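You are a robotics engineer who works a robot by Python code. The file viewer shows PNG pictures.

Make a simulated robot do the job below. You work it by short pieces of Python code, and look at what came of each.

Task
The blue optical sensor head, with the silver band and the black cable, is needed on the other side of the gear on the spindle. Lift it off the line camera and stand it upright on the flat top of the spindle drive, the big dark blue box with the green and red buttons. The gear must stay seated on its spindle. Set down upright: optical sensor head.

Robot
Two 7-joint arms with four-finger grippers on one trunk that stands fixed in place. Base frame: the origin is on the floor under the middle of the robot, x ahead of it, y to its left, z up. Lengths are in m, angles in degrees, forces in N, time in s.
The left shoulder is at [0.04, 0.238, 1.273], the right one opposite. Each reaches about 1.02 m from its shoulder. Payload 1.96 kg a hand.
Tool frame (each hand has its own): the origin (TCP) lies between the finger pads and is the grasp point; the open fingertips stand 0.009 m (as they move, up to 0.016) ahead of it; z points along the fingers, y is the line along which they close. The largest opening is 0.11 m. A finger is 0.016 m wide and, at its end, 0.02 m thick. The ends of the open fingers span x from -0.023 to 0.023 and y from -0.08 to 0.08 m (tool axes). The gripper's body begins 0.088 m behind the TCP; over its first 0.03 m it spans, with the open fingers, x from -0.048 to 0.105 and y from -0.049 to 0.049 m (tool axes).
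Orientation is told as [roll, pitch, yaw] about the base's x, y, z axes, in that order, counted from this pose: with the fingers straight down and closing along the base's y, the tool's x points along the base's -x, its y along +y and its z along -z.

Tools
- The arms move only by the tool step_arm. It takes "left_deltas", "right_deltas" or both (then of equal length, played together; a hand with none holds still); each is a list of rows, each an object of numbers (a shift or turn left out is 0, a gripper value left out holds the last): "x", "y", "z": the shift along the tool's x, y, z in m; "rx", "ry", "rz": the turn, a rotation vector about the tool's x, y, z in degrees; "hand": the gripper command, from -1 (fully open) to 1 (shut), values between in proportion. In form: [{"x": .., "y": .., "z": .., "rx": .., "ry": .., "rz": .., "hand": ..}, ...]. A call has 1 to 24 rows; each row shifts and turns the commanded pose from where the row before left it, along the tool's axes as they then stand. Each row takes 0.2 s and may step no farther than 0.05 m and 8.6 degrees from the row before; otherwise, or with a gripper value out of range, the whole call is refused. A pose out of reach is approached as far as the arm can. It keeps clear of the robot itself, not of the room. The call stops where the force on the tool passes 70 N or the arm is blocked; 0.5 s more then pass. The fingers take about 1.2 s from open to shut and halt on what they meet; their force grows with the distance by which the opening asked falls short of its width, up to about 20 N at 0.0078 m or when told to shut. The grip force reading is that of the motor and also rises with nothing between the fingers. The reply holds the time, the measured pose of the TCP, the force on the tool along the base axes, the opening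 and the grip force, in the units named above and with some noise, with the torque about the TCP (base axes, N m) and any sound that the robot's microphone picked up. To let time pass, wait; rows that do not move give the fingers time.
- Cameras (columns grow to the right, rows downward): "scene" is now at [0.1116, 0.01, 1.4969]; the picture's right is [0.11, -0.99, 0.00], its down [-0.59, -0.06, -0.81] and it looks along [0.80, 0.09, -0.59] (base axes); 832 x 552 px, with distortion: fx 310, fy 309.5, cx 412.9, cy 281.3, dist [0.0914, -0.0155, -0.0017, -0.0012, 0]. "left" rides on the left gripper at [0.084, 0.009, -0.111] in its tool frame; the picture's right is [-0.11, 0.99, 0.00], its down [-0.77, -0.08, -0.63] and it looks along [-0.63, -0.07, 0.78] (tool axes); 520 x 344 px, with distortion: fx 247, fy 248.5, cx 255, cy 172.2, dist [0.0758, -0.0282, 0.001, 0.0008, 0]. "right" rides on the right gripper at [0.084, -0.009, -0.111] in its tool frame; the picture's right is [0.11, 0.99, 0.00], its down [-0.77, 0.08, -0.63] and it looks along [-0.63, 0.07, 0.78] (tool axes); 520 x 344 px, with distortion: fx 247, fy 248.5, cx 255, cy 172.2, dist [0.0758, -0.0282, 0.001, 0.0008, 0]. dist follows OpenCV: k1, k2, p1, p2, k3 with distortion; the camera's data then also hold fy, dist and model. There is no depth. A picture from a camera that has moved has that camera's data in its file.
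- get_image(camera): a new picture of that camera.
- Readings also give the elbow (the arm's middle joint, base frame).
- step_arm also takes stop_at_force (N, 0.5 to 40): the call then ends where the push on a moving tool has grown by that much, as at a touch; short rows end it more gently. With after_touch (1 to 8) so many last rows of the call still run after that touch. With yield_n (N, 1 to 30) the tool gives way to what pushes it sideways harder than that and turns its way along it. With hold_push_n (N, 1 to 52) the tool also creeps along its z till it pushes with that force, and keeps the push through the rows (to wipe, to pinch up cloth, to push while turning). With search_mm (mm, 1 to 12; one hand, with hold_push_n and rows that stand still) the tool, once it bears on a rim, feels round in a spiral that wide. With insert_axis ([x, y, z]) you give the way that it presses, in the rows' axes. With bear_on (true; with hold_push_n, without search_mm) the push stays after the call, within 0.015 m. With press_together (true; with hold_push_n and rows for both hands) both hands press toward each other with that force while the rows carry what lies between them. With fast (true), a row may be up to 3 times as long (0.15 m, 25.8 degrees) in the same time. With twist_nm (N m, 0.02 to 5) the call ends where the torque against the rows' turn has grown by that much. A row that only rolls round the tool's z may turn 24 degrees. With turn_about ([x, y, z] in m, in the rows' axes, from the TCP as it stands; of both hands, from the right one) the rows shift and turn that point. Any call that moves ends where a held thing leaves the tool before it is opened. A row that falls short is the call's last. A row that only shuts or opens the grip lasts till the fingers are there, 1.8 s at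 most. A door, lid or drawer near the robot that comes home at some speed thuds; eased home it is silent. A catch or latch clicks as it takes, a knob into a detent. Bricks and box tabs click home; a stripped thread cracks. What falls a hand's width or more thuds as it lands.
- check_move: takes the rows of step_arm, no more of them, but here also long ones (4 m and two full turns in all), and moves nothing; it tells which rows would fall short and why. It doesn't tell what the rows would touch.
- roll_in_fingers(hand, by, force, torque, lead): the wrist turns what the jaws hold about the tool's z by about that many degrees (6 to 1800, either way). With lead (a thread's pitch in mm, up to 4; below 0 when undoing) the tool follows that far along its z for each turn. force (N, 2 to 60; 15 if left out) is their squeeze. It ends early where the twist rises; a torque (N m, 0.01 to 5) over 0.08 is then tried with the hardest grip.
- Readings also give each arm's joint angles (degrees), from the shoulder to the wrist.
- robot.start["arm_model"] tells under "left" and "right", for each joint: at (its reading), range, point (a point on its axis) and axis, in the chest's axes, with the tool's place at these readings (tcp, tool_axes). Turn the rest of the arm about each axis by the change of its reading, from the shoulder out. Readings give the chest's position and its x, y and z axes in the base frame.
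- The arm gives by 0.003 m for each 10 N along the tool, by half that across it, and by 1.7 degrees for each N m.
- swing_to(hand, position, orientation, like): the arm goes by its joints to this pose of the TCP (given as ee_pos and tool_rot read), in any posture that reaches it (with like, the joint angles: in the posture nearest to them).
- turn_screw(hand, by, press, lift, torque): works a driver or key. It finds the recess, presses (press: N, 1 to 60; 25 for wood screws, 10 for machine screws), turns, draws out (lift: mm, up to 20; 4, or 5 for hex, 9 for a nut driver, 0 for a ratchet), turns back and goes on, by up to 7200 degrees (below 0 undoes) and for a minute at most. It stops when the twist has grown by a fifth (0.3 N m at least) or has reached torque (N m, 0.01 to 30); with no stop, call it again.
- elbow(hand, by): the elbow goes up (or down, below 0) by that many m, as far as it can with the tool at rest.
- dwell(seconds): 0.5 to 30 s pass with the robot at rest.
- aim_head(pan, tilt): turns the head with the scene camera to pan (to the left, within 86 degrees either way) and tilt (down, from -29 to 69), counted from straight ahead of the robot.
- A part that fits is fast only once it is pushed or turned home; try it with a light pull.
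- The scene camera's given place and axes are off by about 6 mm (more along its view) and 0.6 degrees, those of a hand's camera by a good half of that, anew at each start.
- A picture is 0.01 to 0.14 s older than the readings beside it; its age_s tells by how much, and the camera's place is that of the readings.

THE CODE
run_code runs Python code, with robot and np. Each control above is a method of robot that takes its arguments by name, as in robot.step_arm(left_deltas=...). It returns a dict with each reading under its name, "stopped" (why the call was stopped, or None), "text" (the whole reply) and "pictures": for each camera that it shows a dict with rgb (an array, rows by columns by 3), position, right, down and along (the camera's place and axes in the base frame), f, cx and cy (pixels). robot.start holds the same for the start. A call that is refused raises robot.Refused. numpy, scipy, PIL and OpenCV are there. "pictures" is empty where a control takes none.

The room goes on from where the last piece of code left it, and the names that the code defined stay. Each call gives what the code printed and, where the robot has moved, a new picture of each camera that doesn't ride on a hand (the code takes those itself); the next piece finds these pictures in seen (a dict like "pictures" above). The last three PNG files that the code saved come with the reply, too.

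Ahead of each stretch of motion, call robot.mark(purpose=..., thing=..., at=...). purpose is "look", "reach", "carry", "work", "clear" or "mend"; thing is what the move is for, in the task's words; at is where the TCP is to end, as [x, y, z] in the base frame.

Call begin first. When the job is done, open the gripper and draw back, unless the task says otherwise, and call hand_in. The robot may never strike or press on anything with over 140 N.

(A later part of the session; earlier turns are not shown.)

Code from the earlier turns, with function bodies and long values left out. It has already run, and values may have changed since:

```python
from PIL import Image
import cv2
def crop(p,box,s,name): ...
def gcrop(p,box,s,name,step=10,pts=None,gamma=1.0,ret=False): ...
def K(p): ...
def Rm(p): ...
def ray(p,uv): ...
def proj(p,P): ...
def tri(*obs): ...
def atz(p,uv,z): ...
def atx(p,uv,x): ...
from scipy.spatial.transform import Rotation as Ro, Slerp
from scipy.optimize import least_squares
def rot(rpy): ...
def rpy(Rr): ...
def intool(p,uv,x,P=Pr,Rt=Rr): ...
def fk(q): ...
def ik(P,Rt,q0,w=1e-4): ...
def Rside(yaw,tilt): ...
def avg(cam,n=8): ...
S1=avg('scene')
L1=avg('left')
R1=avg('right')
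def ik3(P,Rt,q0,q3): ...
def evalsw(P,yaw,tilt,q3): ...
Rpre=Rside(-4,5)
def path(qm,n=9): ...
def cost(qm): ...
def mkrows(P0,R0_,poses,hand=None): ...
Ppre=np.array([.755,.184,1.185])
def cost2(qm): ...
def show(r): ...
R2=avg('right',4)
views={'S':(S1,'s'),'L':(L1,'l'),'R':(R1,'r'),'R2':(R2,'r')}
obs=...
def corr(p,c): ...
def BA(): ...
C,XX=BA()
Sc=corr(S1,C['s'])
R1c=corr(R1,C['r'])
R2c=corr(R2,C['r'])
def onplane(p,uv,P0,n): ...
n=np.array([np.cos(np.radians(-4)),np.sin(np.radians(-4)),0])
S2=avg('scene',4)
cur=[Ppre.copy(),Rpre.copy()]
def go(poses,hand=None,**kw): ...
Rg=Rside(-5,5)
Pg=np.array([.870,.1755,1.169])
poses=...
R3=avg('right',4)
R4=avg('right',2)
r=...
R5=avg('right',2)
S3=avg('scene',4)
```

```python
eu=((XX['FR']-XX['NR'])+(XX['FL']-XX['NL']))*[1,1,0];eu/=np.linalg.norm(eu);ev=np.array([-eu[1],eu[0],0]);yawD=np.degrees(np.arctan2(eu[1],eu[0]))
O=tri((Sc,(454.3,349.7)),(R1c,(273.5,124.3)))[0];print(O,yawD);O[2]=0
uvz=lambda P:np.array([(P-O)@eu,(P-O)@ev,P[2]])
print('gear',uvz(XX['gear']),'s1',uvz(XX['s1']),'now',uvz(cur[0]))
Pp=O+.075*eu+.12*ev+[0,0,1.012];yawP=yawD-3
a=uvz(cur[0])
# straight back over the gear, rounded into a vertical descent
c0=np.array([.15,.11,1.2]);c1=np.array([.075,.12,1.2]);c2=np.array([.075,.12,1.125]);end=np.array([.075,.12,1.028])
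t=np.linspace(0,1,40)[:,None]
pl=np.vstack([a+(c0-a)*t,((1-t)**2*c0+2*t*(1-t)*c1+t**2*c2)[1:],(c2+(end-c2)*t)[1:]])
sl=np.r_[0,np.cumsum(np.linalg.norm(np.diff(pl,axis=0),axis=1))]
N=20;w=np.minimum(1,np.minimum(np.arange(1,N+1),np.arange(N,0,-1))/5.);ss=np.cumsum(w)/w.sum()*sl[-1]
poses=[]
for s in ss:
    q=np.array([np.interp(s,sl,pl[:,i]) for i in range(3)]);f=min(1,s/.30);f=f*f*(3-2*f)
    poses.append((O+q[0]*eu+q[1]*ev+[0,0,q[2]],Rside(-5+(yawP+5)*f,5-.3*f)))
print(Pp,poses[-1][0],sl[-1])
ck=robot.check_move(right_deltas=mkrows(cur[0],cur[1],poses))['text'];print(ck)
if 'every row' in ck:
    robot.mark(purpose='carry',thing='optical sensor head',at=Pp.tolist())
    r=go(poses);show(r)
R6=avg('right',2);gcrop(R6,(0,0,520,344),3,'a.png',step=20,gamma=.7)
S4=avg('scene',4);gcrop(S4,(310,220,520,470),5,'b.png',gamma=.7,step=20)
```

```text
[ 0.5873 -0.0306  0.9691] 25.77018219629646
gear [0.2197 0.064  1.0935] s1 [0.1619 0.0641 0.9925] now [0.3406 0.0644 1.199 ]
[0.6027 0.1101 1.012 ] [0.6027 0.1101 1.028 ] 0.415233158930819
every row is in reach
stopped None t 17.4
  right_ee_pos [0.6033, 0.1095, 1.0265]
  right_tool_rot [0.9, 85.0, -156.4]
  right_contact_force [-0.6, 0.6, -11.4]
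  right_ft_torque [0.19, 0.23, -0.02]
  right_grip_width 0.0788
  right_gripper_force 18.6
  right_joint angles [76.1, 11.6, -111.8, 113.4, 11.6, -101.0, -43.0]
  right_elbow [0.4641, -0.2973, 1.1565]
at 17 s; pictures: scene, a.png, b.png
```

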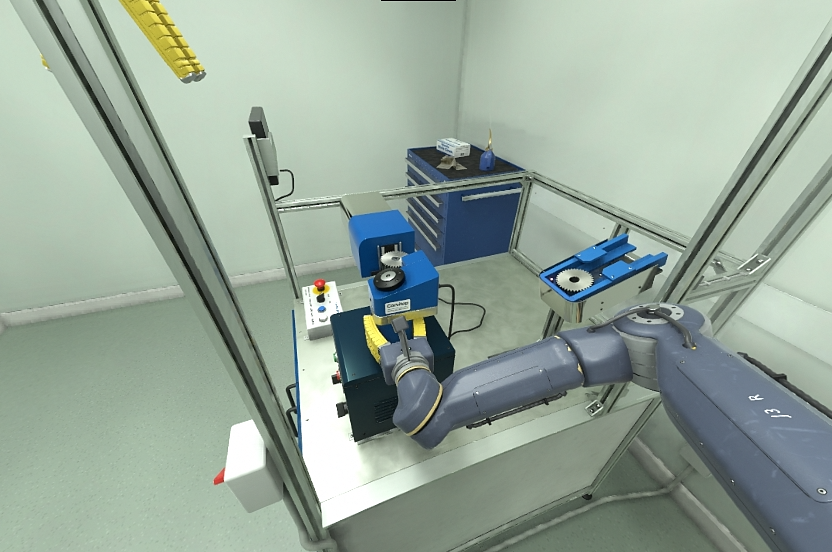

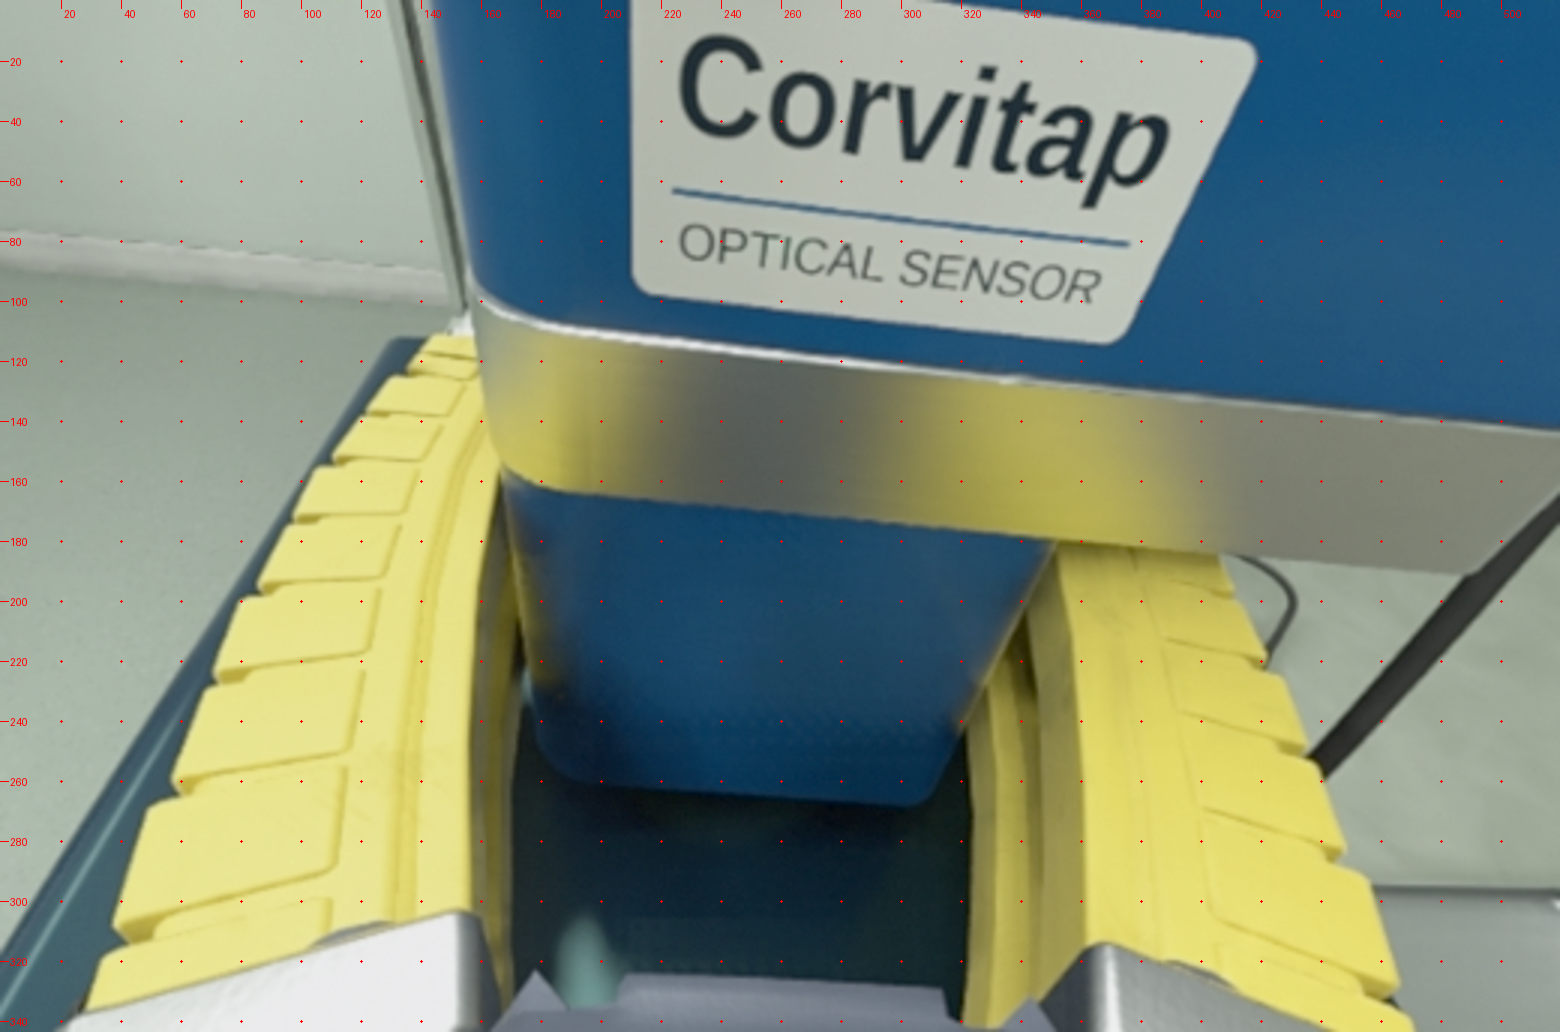

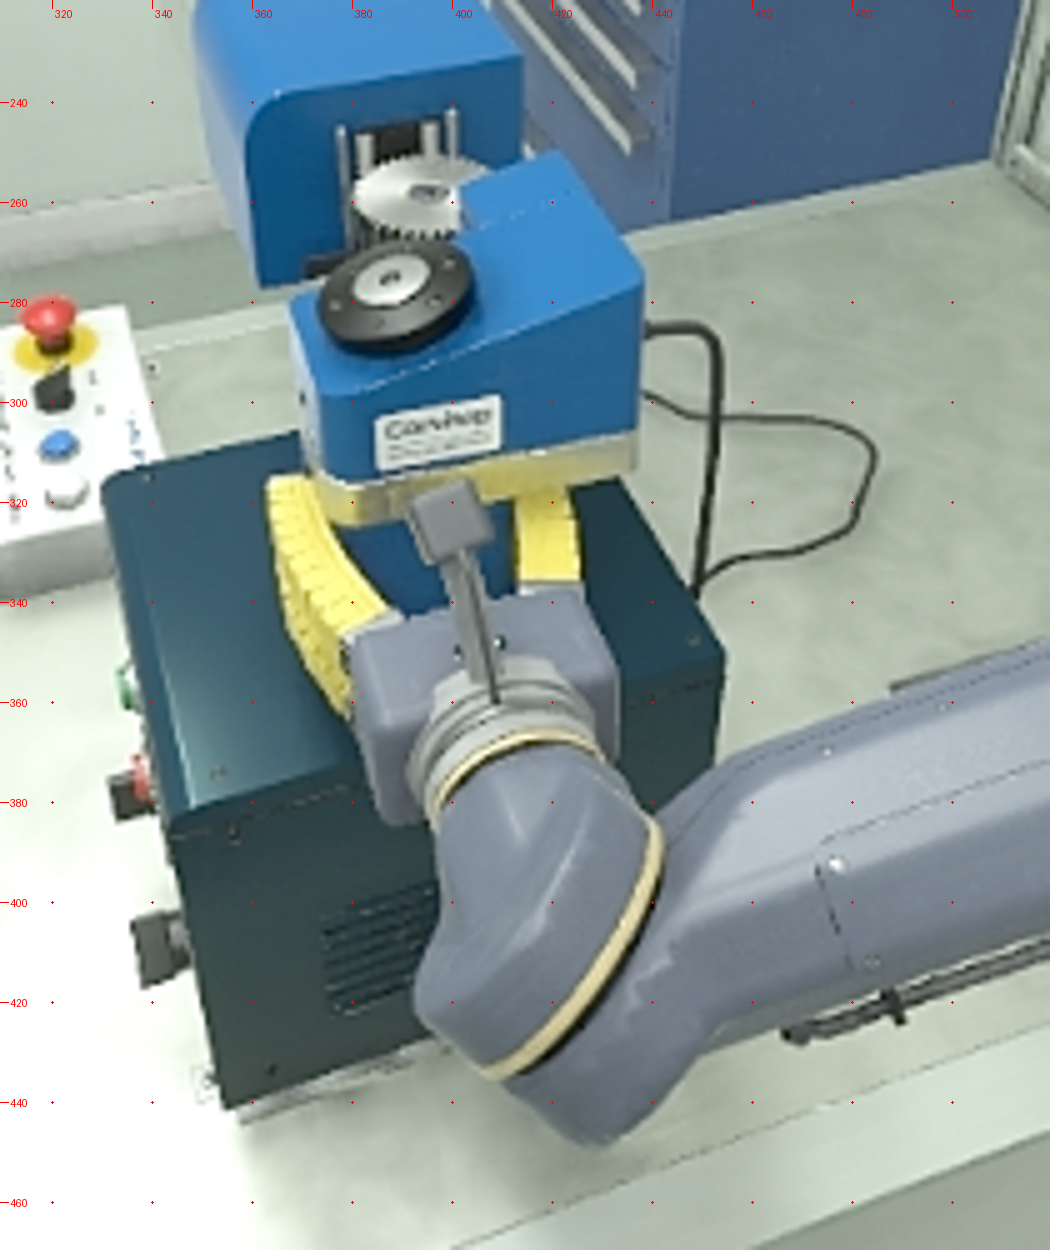

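```python
R3c=corr(R3,C['r'])
g3=cv2.cvtColor(R3['rgb'],cv2.COLOR_RGB2GRAY)
mask=np.zeros_like(g3);cv2.fillPoly(mask,[np.array([[205,5],[440,10],[385,125],[205,110]])],255)
f3=cv2.goodFeaturesToTrack(g3,120,.02,5,mask=mask)
X3=np.array([onplane(R3c,uv,XX['labbr'],n) for uv in f3[:,0]])
def headpose(pic):
    pc=corr(pic,C['r']);g=cv2.cvtColor(pic['rgb'],cv2.COLOR_RGB2GRAY)
    H=np.eye(3,dtype=np.float32)
    tpl=g3[5:128,200:440];H[0,2]=196;H[1,2]=0
    cc,H=cv2.findTransformECC(tpl,g,H,cv2.MOTION_HOMOGRAPHY,(3,300,1e-7),None,15)
    cc,H=cv2.findTransformECC(tpl,g,H,cv2.MOTION_HOMOGRAPHY,(3,300,1e-7),None,3)
    uv=cv2.perspectiveTransform(f3-np.float32([200,5]),H)[:,0]
    Rr0=Rm(pc).T@Rm(R3c);c=X3.mean(0);t0=pc['position']+Rr0@(c-R3c['position'])
    s=least_squares(lambda x:(proj(pc,(X3-c)@(Ro.from_rotvec(x[3:]).as_matrix()@Rr0).T+t0+x[:3])-uv).ravel(),np.zeros(6))
    Rh=Ro.from_rotvec(s.x[3:]).as_matrix()@Rr0
    foot=np.array([[.837,.2155,1.13],[.8317,.140,1.13],[.915,.210,1.13],[.9095,.1346,1.13]])
    print('cc',cc,'rms',np.sqrt(np.mean(s.fun**2)),'lean u,v deg',np.degrees([Rh[:,2]@eu,Rh[:,2]@ev]))
    print([uvz(x) for x in (foot-c)@Rh.T+t0+s.x[:3]]);return Rh
for q in (R4,R5,R6): Rh=headpose(q)
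```

```text
cc 0.9985670046534179 rms 0.02636618687223386 lean u,v deg [0.0166 0.0604]
[array([0.3329, 0.1144, 1.13  ]), array([0.2949, 0.049 , 1.1301]), array([0.4005, 0.0751, 1.13  ]), array([0.3623, 0.0098, 1.1301])]
cc 0.9983067067002334 rms 0.021590338471220754 lean u,v deg [ 0.5483 -1.0387]
[array([0.3275, 0.1187, 1.1606]), array([0.2896, 0.0532, 1.1598]), array([0.3952, 0.0795, 1.1592]), array([0.3571, 0.0142, 1.1584])]
cc 0.9928724150485027 rms 0.025411693978161266 lean u,v deg [ 3.0692 -0.7222]
[array([0.0408, 0.1608, 0.9891]), array([0.0372, 0.0853, 0.9883]), array([0.1188, 0.1571, 0.9849]), array([0.115 , 0.0816, 0.9841])]
at 17 s; pictures: none, as the robot has not moved
```

```python
xy=Pp*[1,1,0]
poses=[(xy+[0,0,1.0245],Rside(yawP,3.7)),(xy+[0,0,1.021],Rside(yawP,2.7)),(xy+[0,0,1.018],Rside(yawP,2.0))]+[(xy+[0,0,z],Rside(yawP,2.0)) for z in np.arange(1.016,1.0025,-.001)]
r=go(poses,stop_at_force=7);show(r)
R7=avg('right',2);headpose(R7);gcrop(R7,(0,0,520,344),2,'a.png',step=40,gamma=.7)
```

```text
stopped stopped in row 9 (right hand): the force on the tool changed by as much as was asked; the commanded pose now lies on the row's line, as far along as the tool got t 19.7
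  right_ee_pos [0.6023, 0.1099, 1.0139]
  right_tool_rot [9.3, 87.9, -148.0]
  right_contact_force [0.4, 0.0, -8.1]
  right_ft_torque [0.11, 0.09, -0.03]
  right_grip_width 0.0788
  right_gripper_force 18.1
  right_joint angles [74.0, 11.2, -113.2, 111.2, 6.5, -101.5, -41.4]
  right_elbow [0.4591, -0.296, 1.1384]
cc 0.993425593466397 rms 0.0267686392177892 lean u,v deg [ 0.055  -0.2795]
[array([0.0422, 0.1604, 0.9745]), array([0.0385, 0.0849, 0.9741]), array([0.1203, 0.1565, 0.9744]), array([0.1163, 0.081 , 0.974 ])]
at 20 s; pictures: scene, a.png
```

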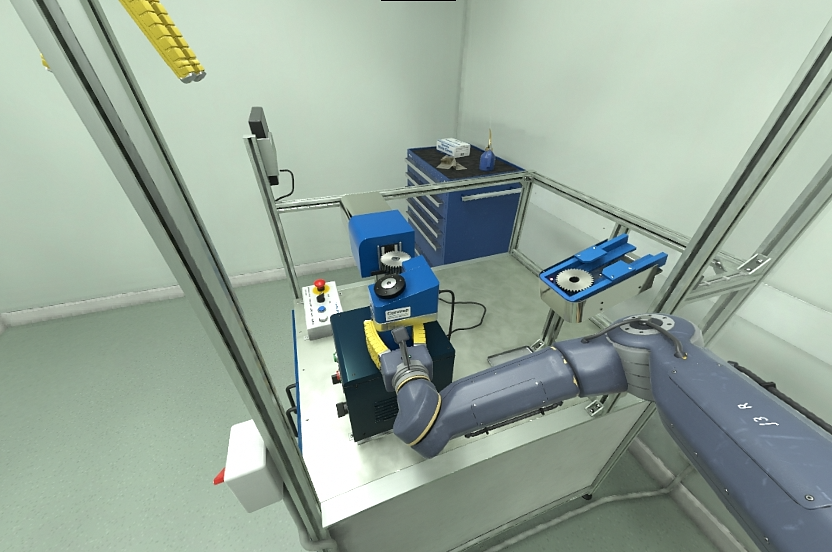

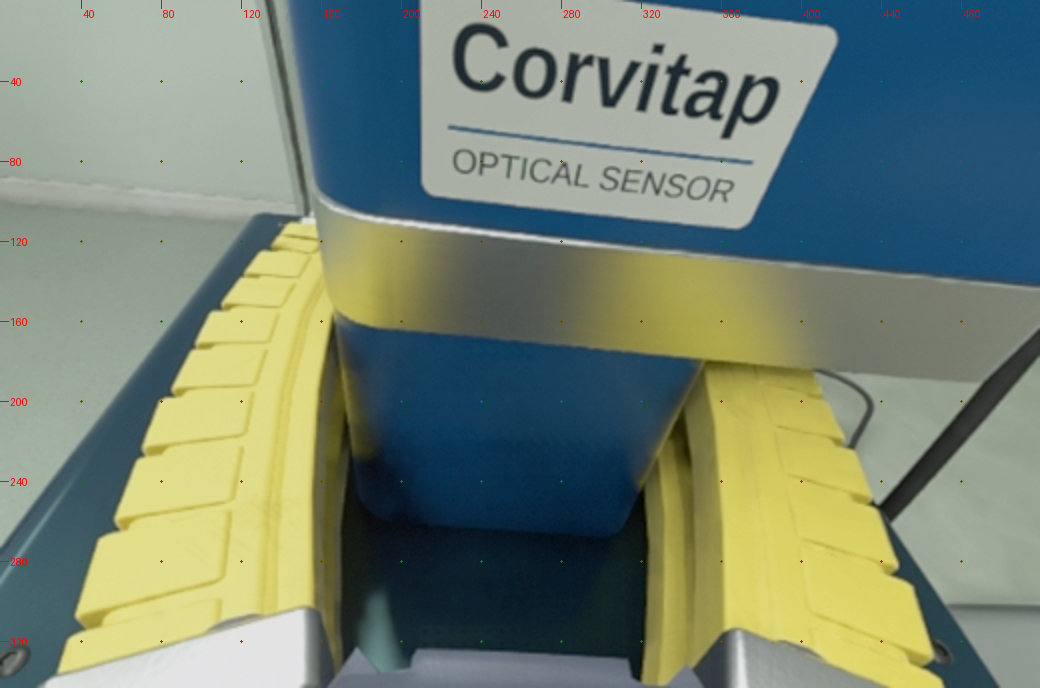

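```python
r=go([(cur[0]+[0,0,-.0008],cur[1]),(cur[0]+[0,0,-.0016],cur[1])]);show(r)
if r['right_contact_force'][2]>-4:
    Pend=cur[0]-.11*eu+[0,0,.04]
    robot.mark(purpose='clear',thing='optical sensor head',at=Pend.tolist())
    r=robot.step_arm(right_deltas=[{'hand':-1}]);show(r)
R8=avg('right',2);headpose(R8);gcrop(R8,(0,0,520,344),2,'a.png',step=40,gamma=.7)
```

```text
stopped None t 20.2
  right_ee_pos [0.6022, 0.11, 1.0137]
  right_tool_rot [15.9, 88.0, -141.5]
  right_contact_force [-1.5, -0.4, -4.8]
  right_ft_torque [0.06, 0.02, -0.02]
  right_grip_width 0.0793
  right_gripper_force 18.0
  right_joint angles [74.0, 11.2, -113.3, 111.2, 6.5, -101.6, -41.6]
  right_elbow [0.459, -0.2935, 1.1376]
cc 0.9956276826493352 rms 0.025571732113584014 lean u,v deg [ 0.1095 -0.1066]
[array([0.0424, 0.1611, 0.9736]), array([0.0385, 0.0855, 0.9735]), array([0.1205, 0.1571, 0.9734]), array([0.1164, 0.0816, 0.9733])]
at 20 s; pictures: scene, a.png
```

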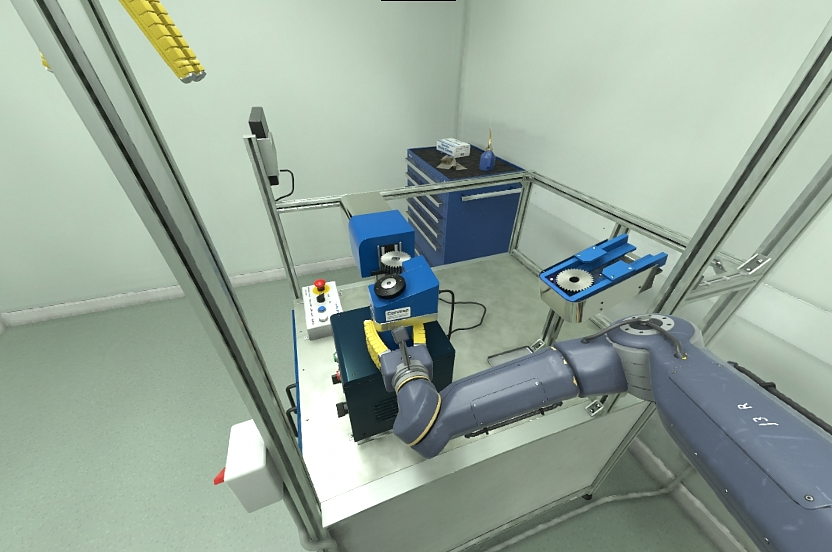

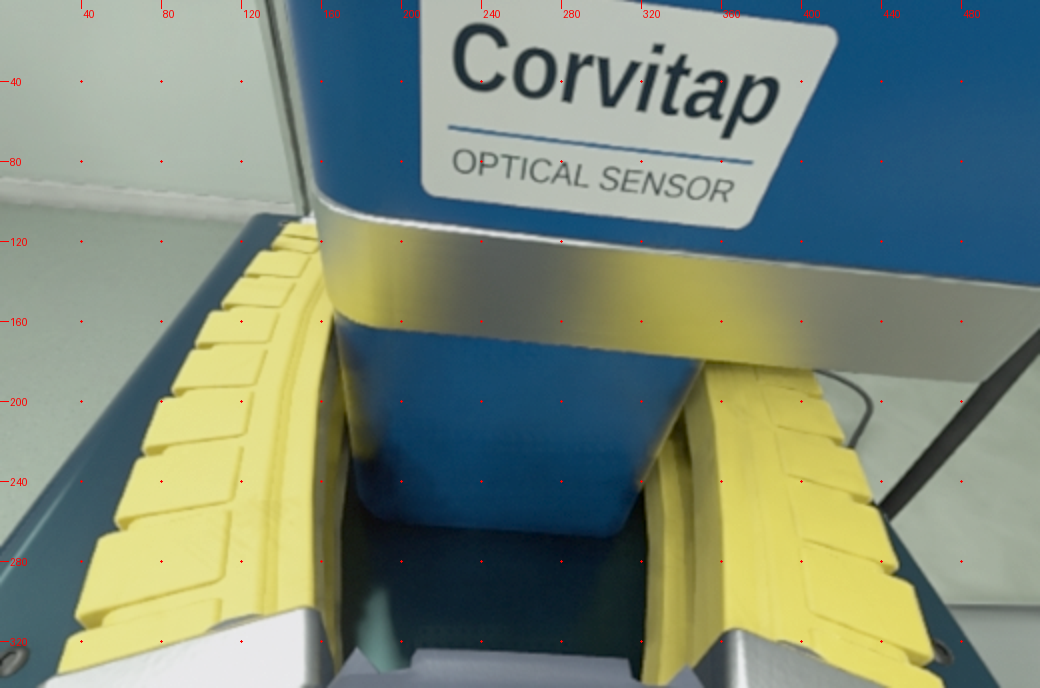

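```python
Pend=cur[0]-.12*eu+[0,0,.05]
robot.mark(purpose='clear',thing='optical sensor head',at=Pend.tolist())
Pn=cur[0]+[0,0,-.0016]
r=robot.step_arm(right_deltas=mkrows(cur[0],cur[1],[(Pn,cur[1])])+[{'hand':-1}]);cur[0]=Pn;show(r)
R8=avg('right',2);headpose(R8);gcrop(R8,(0,0,520,344),2,'a.png',step=40,gamma=.7)
ea=cur[1][:,2]*[1,1,0];ea/=np.linalg.norm(ea)
back=[(cur[0]-d*ea+[0,0,h],cur[1]) for d,h in ((.006,-.001),(.018,-.001),(.036,-.001),(.058,0),(.08,.006),(.1,.018),(.114,.034),(.122,.048),(.125,.055))]
print(robot.check_move(right_deltas=mkrows(cur[0],cur[1],back))['text'])
q,e=ik(back[-1][0],cur[1],np.array(r['right_joint angles']));print(q.round(),e,fk(q)[2][3:6])
```

```text
stopped None t 21.3
  right_ee_pos [0.6026, 0.111, 1.0103]
  right_tool_rot [3.2, 88.2, -154.4]
  right_contact_force [0.3, 0.7, -0.3]
  right_ft_torque [-0.04, 0.0, 0.02]
  right_grip_width 0.1098
  right_gripper_force 0.1
  right_joint angles [73.6, 11.2, -113.3, 110.8, 5.8, -101.4, -41.0]
  right_elbow [0.4582, -0.2919, 1.136]
cc 0.9949135120485768 rms 0.028110223102379032 lean u,v deg [ 0.1172 -0.004 ]
[array([0.0425, 0.1612, 0.9733]), array([0.0386, 0.0856, 0.9733]), array([0.1205, 0.1572, 0.9731]), array([0.1165, 0.0817, 0.9731])]
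every row is in reach
[  66.   17. -107.  135.   12. -122.  -48.] 3.2866741020257905e-05 [[ 0.4323 -0.3338  1.092 ]
 [ 0.3987 -0.2255  1.0741]
 [ 0.2769 -0.0262  1.074 ]]
at 21 s; pictures: scene, a.png
```

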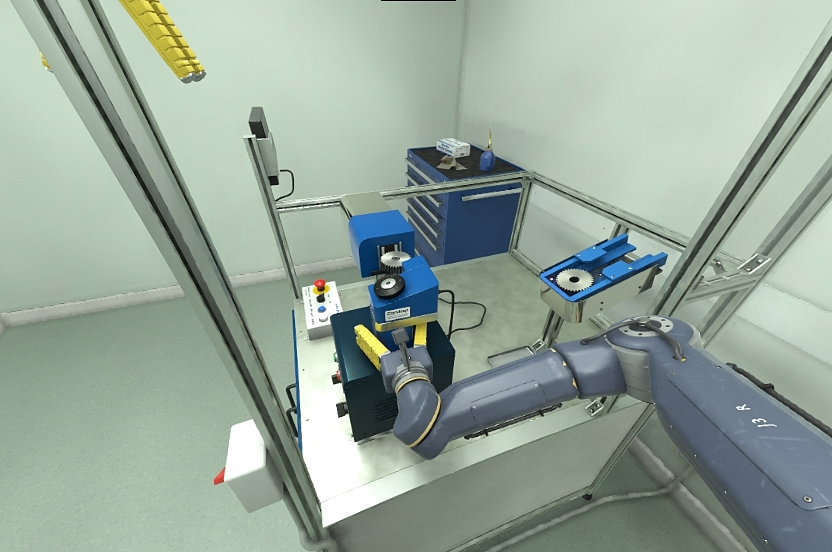

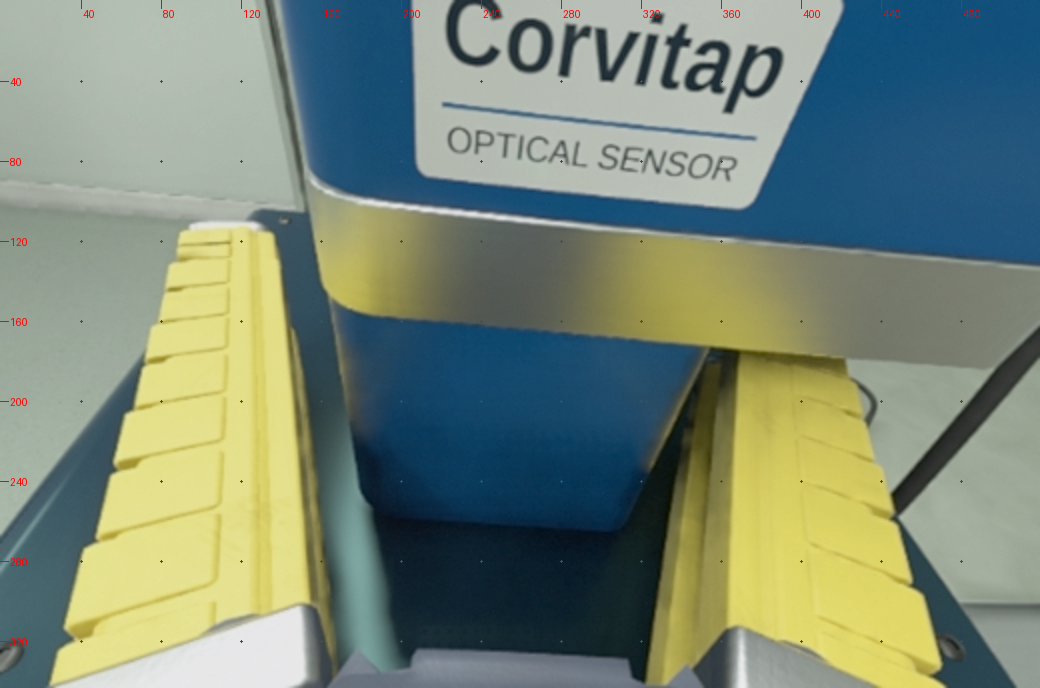

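```python
robot.mark(purpose='clear',thing='optical sensor head',at=back[-1][0].tolist())
r=go(back);show(r);print(r['text'][-300:])
R9=avg('right',2);crop(R9,(0,0,520,344),2,'a.png')
L9=avg('left',3);S9=avg('scene',3)
Image.fromarray(np.hstack([S1['rgb'][200:450,290:500],S9['rgb'][200:450,290:500]])).resize((1680,1000),Image.BICUBIC).save('b.png')
Image.fromarray(np.hstack([L1['rgb'][0:170,0:220],L9['rgb'][0:170,0:220]])).resize((1760,680),Image.BICUBIC).save('c.png')
```

```text
stopped None t 23.5
  right_ee_pos [0.486, 0.0597, 1.0662]
  right_tool_rot [3.7, 88.0, -153.5]
  right_contact_force [-0.6, -0.8, -1.3]
  right_ft_torque [-0.01, 0.02, -0.02]
  right_grip_width 0.1098
  right_gripper_force 0.0
  right_joint angles [66.7, 16.7, -107.3, 134.8, 12.0, -122.7, -47.1]
  right_elbow [0.433, -0.3372, 1.0929]
_joint angles: [66.7, 16.7, -107.3, 134.8, 12.0, -122.7, -47.1]
right_elbow: [0.433, -0.3372, 1.0929]
right joints allow a turn about the tool's z of: [250.0, -210.0]
chest position: [-0.0009, 0.0009, 1.2738]
chest axes: [[1.0, 0.0, 0.0], [0.0, 1.0, 0.0], [0.0, 0.0, 1.0]]
head pan, tilt: [6.2, 36.2]
at 24 s; pictures: scene, a.png, b.png, c.png
```

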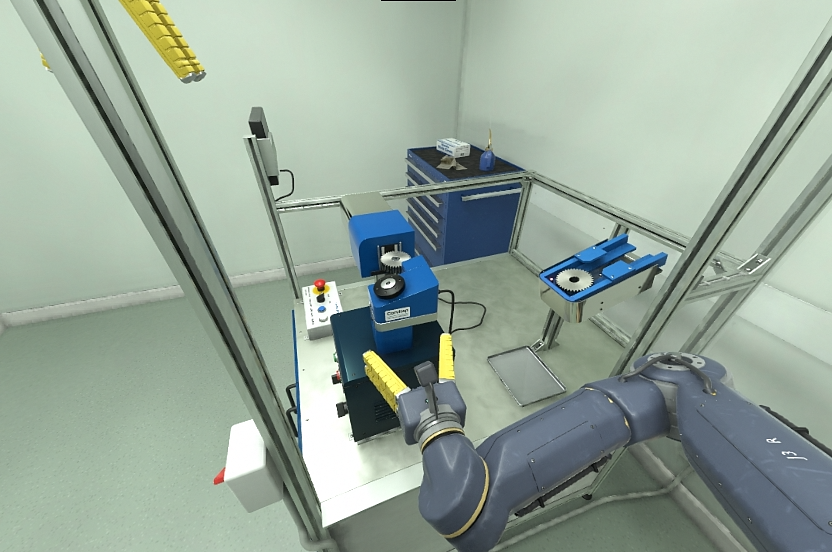

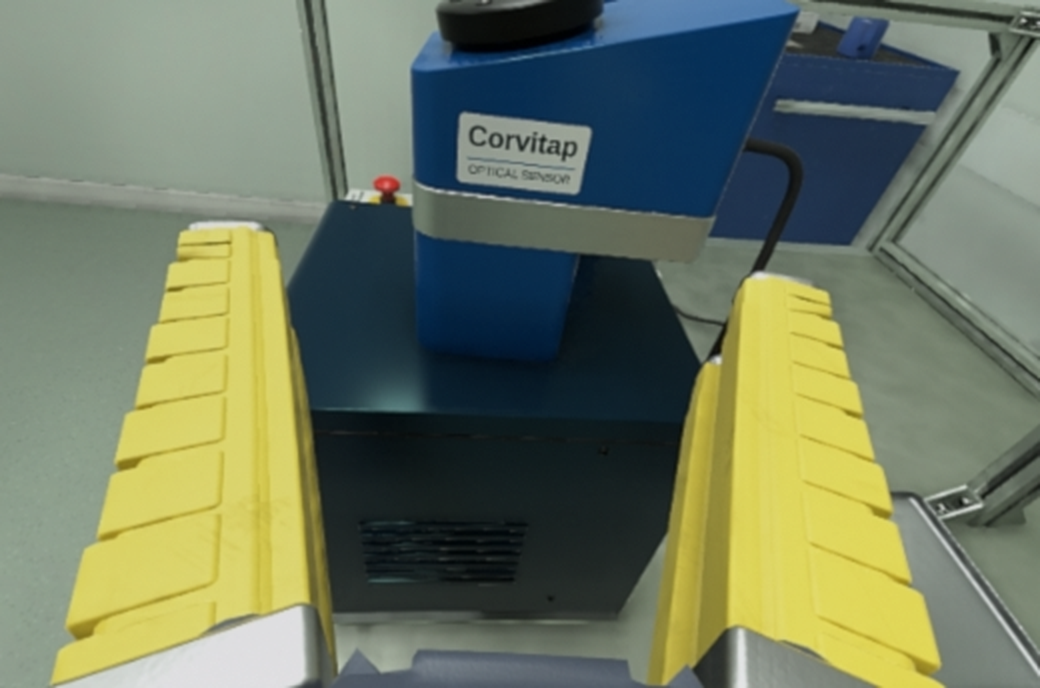

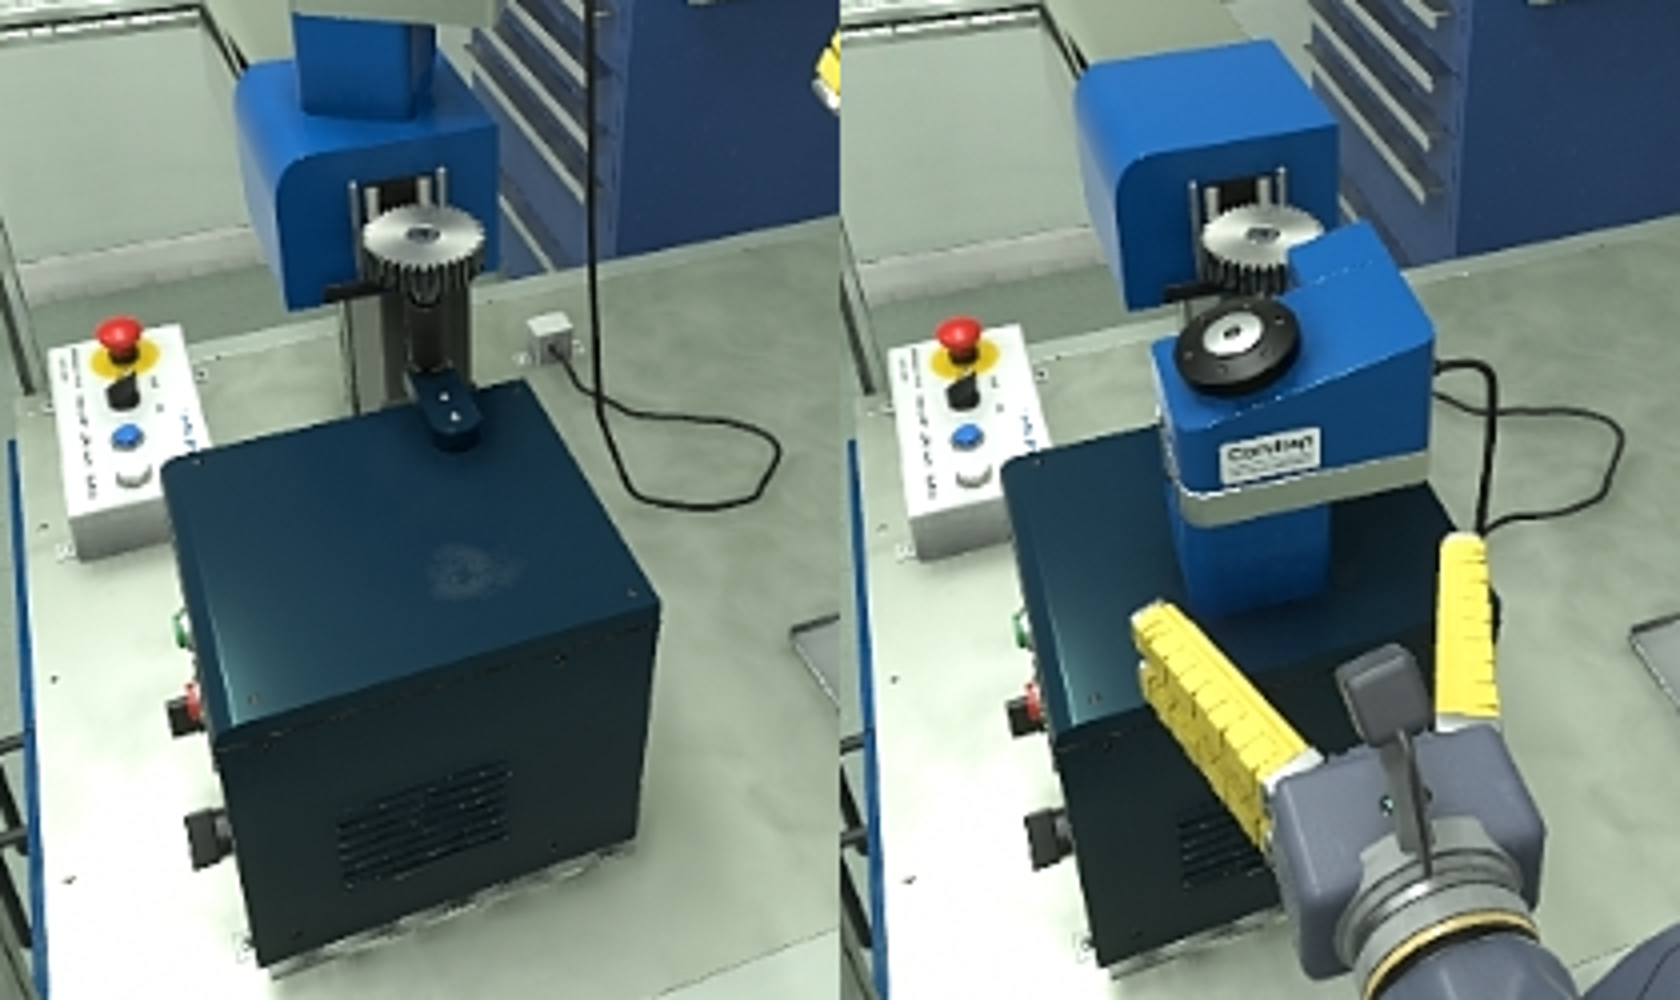

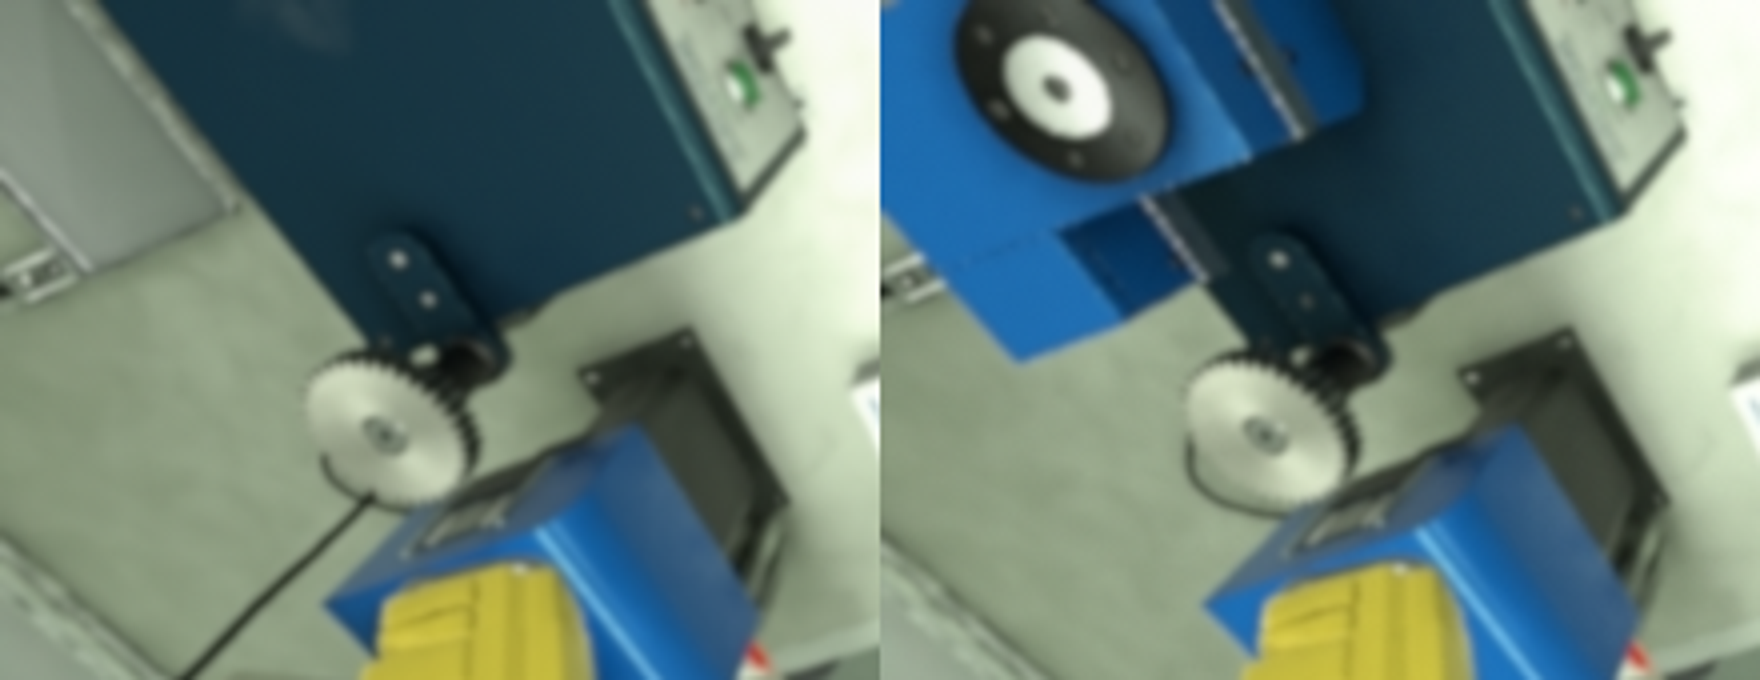

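Request:
hand_in()

```text
Handed in.
```

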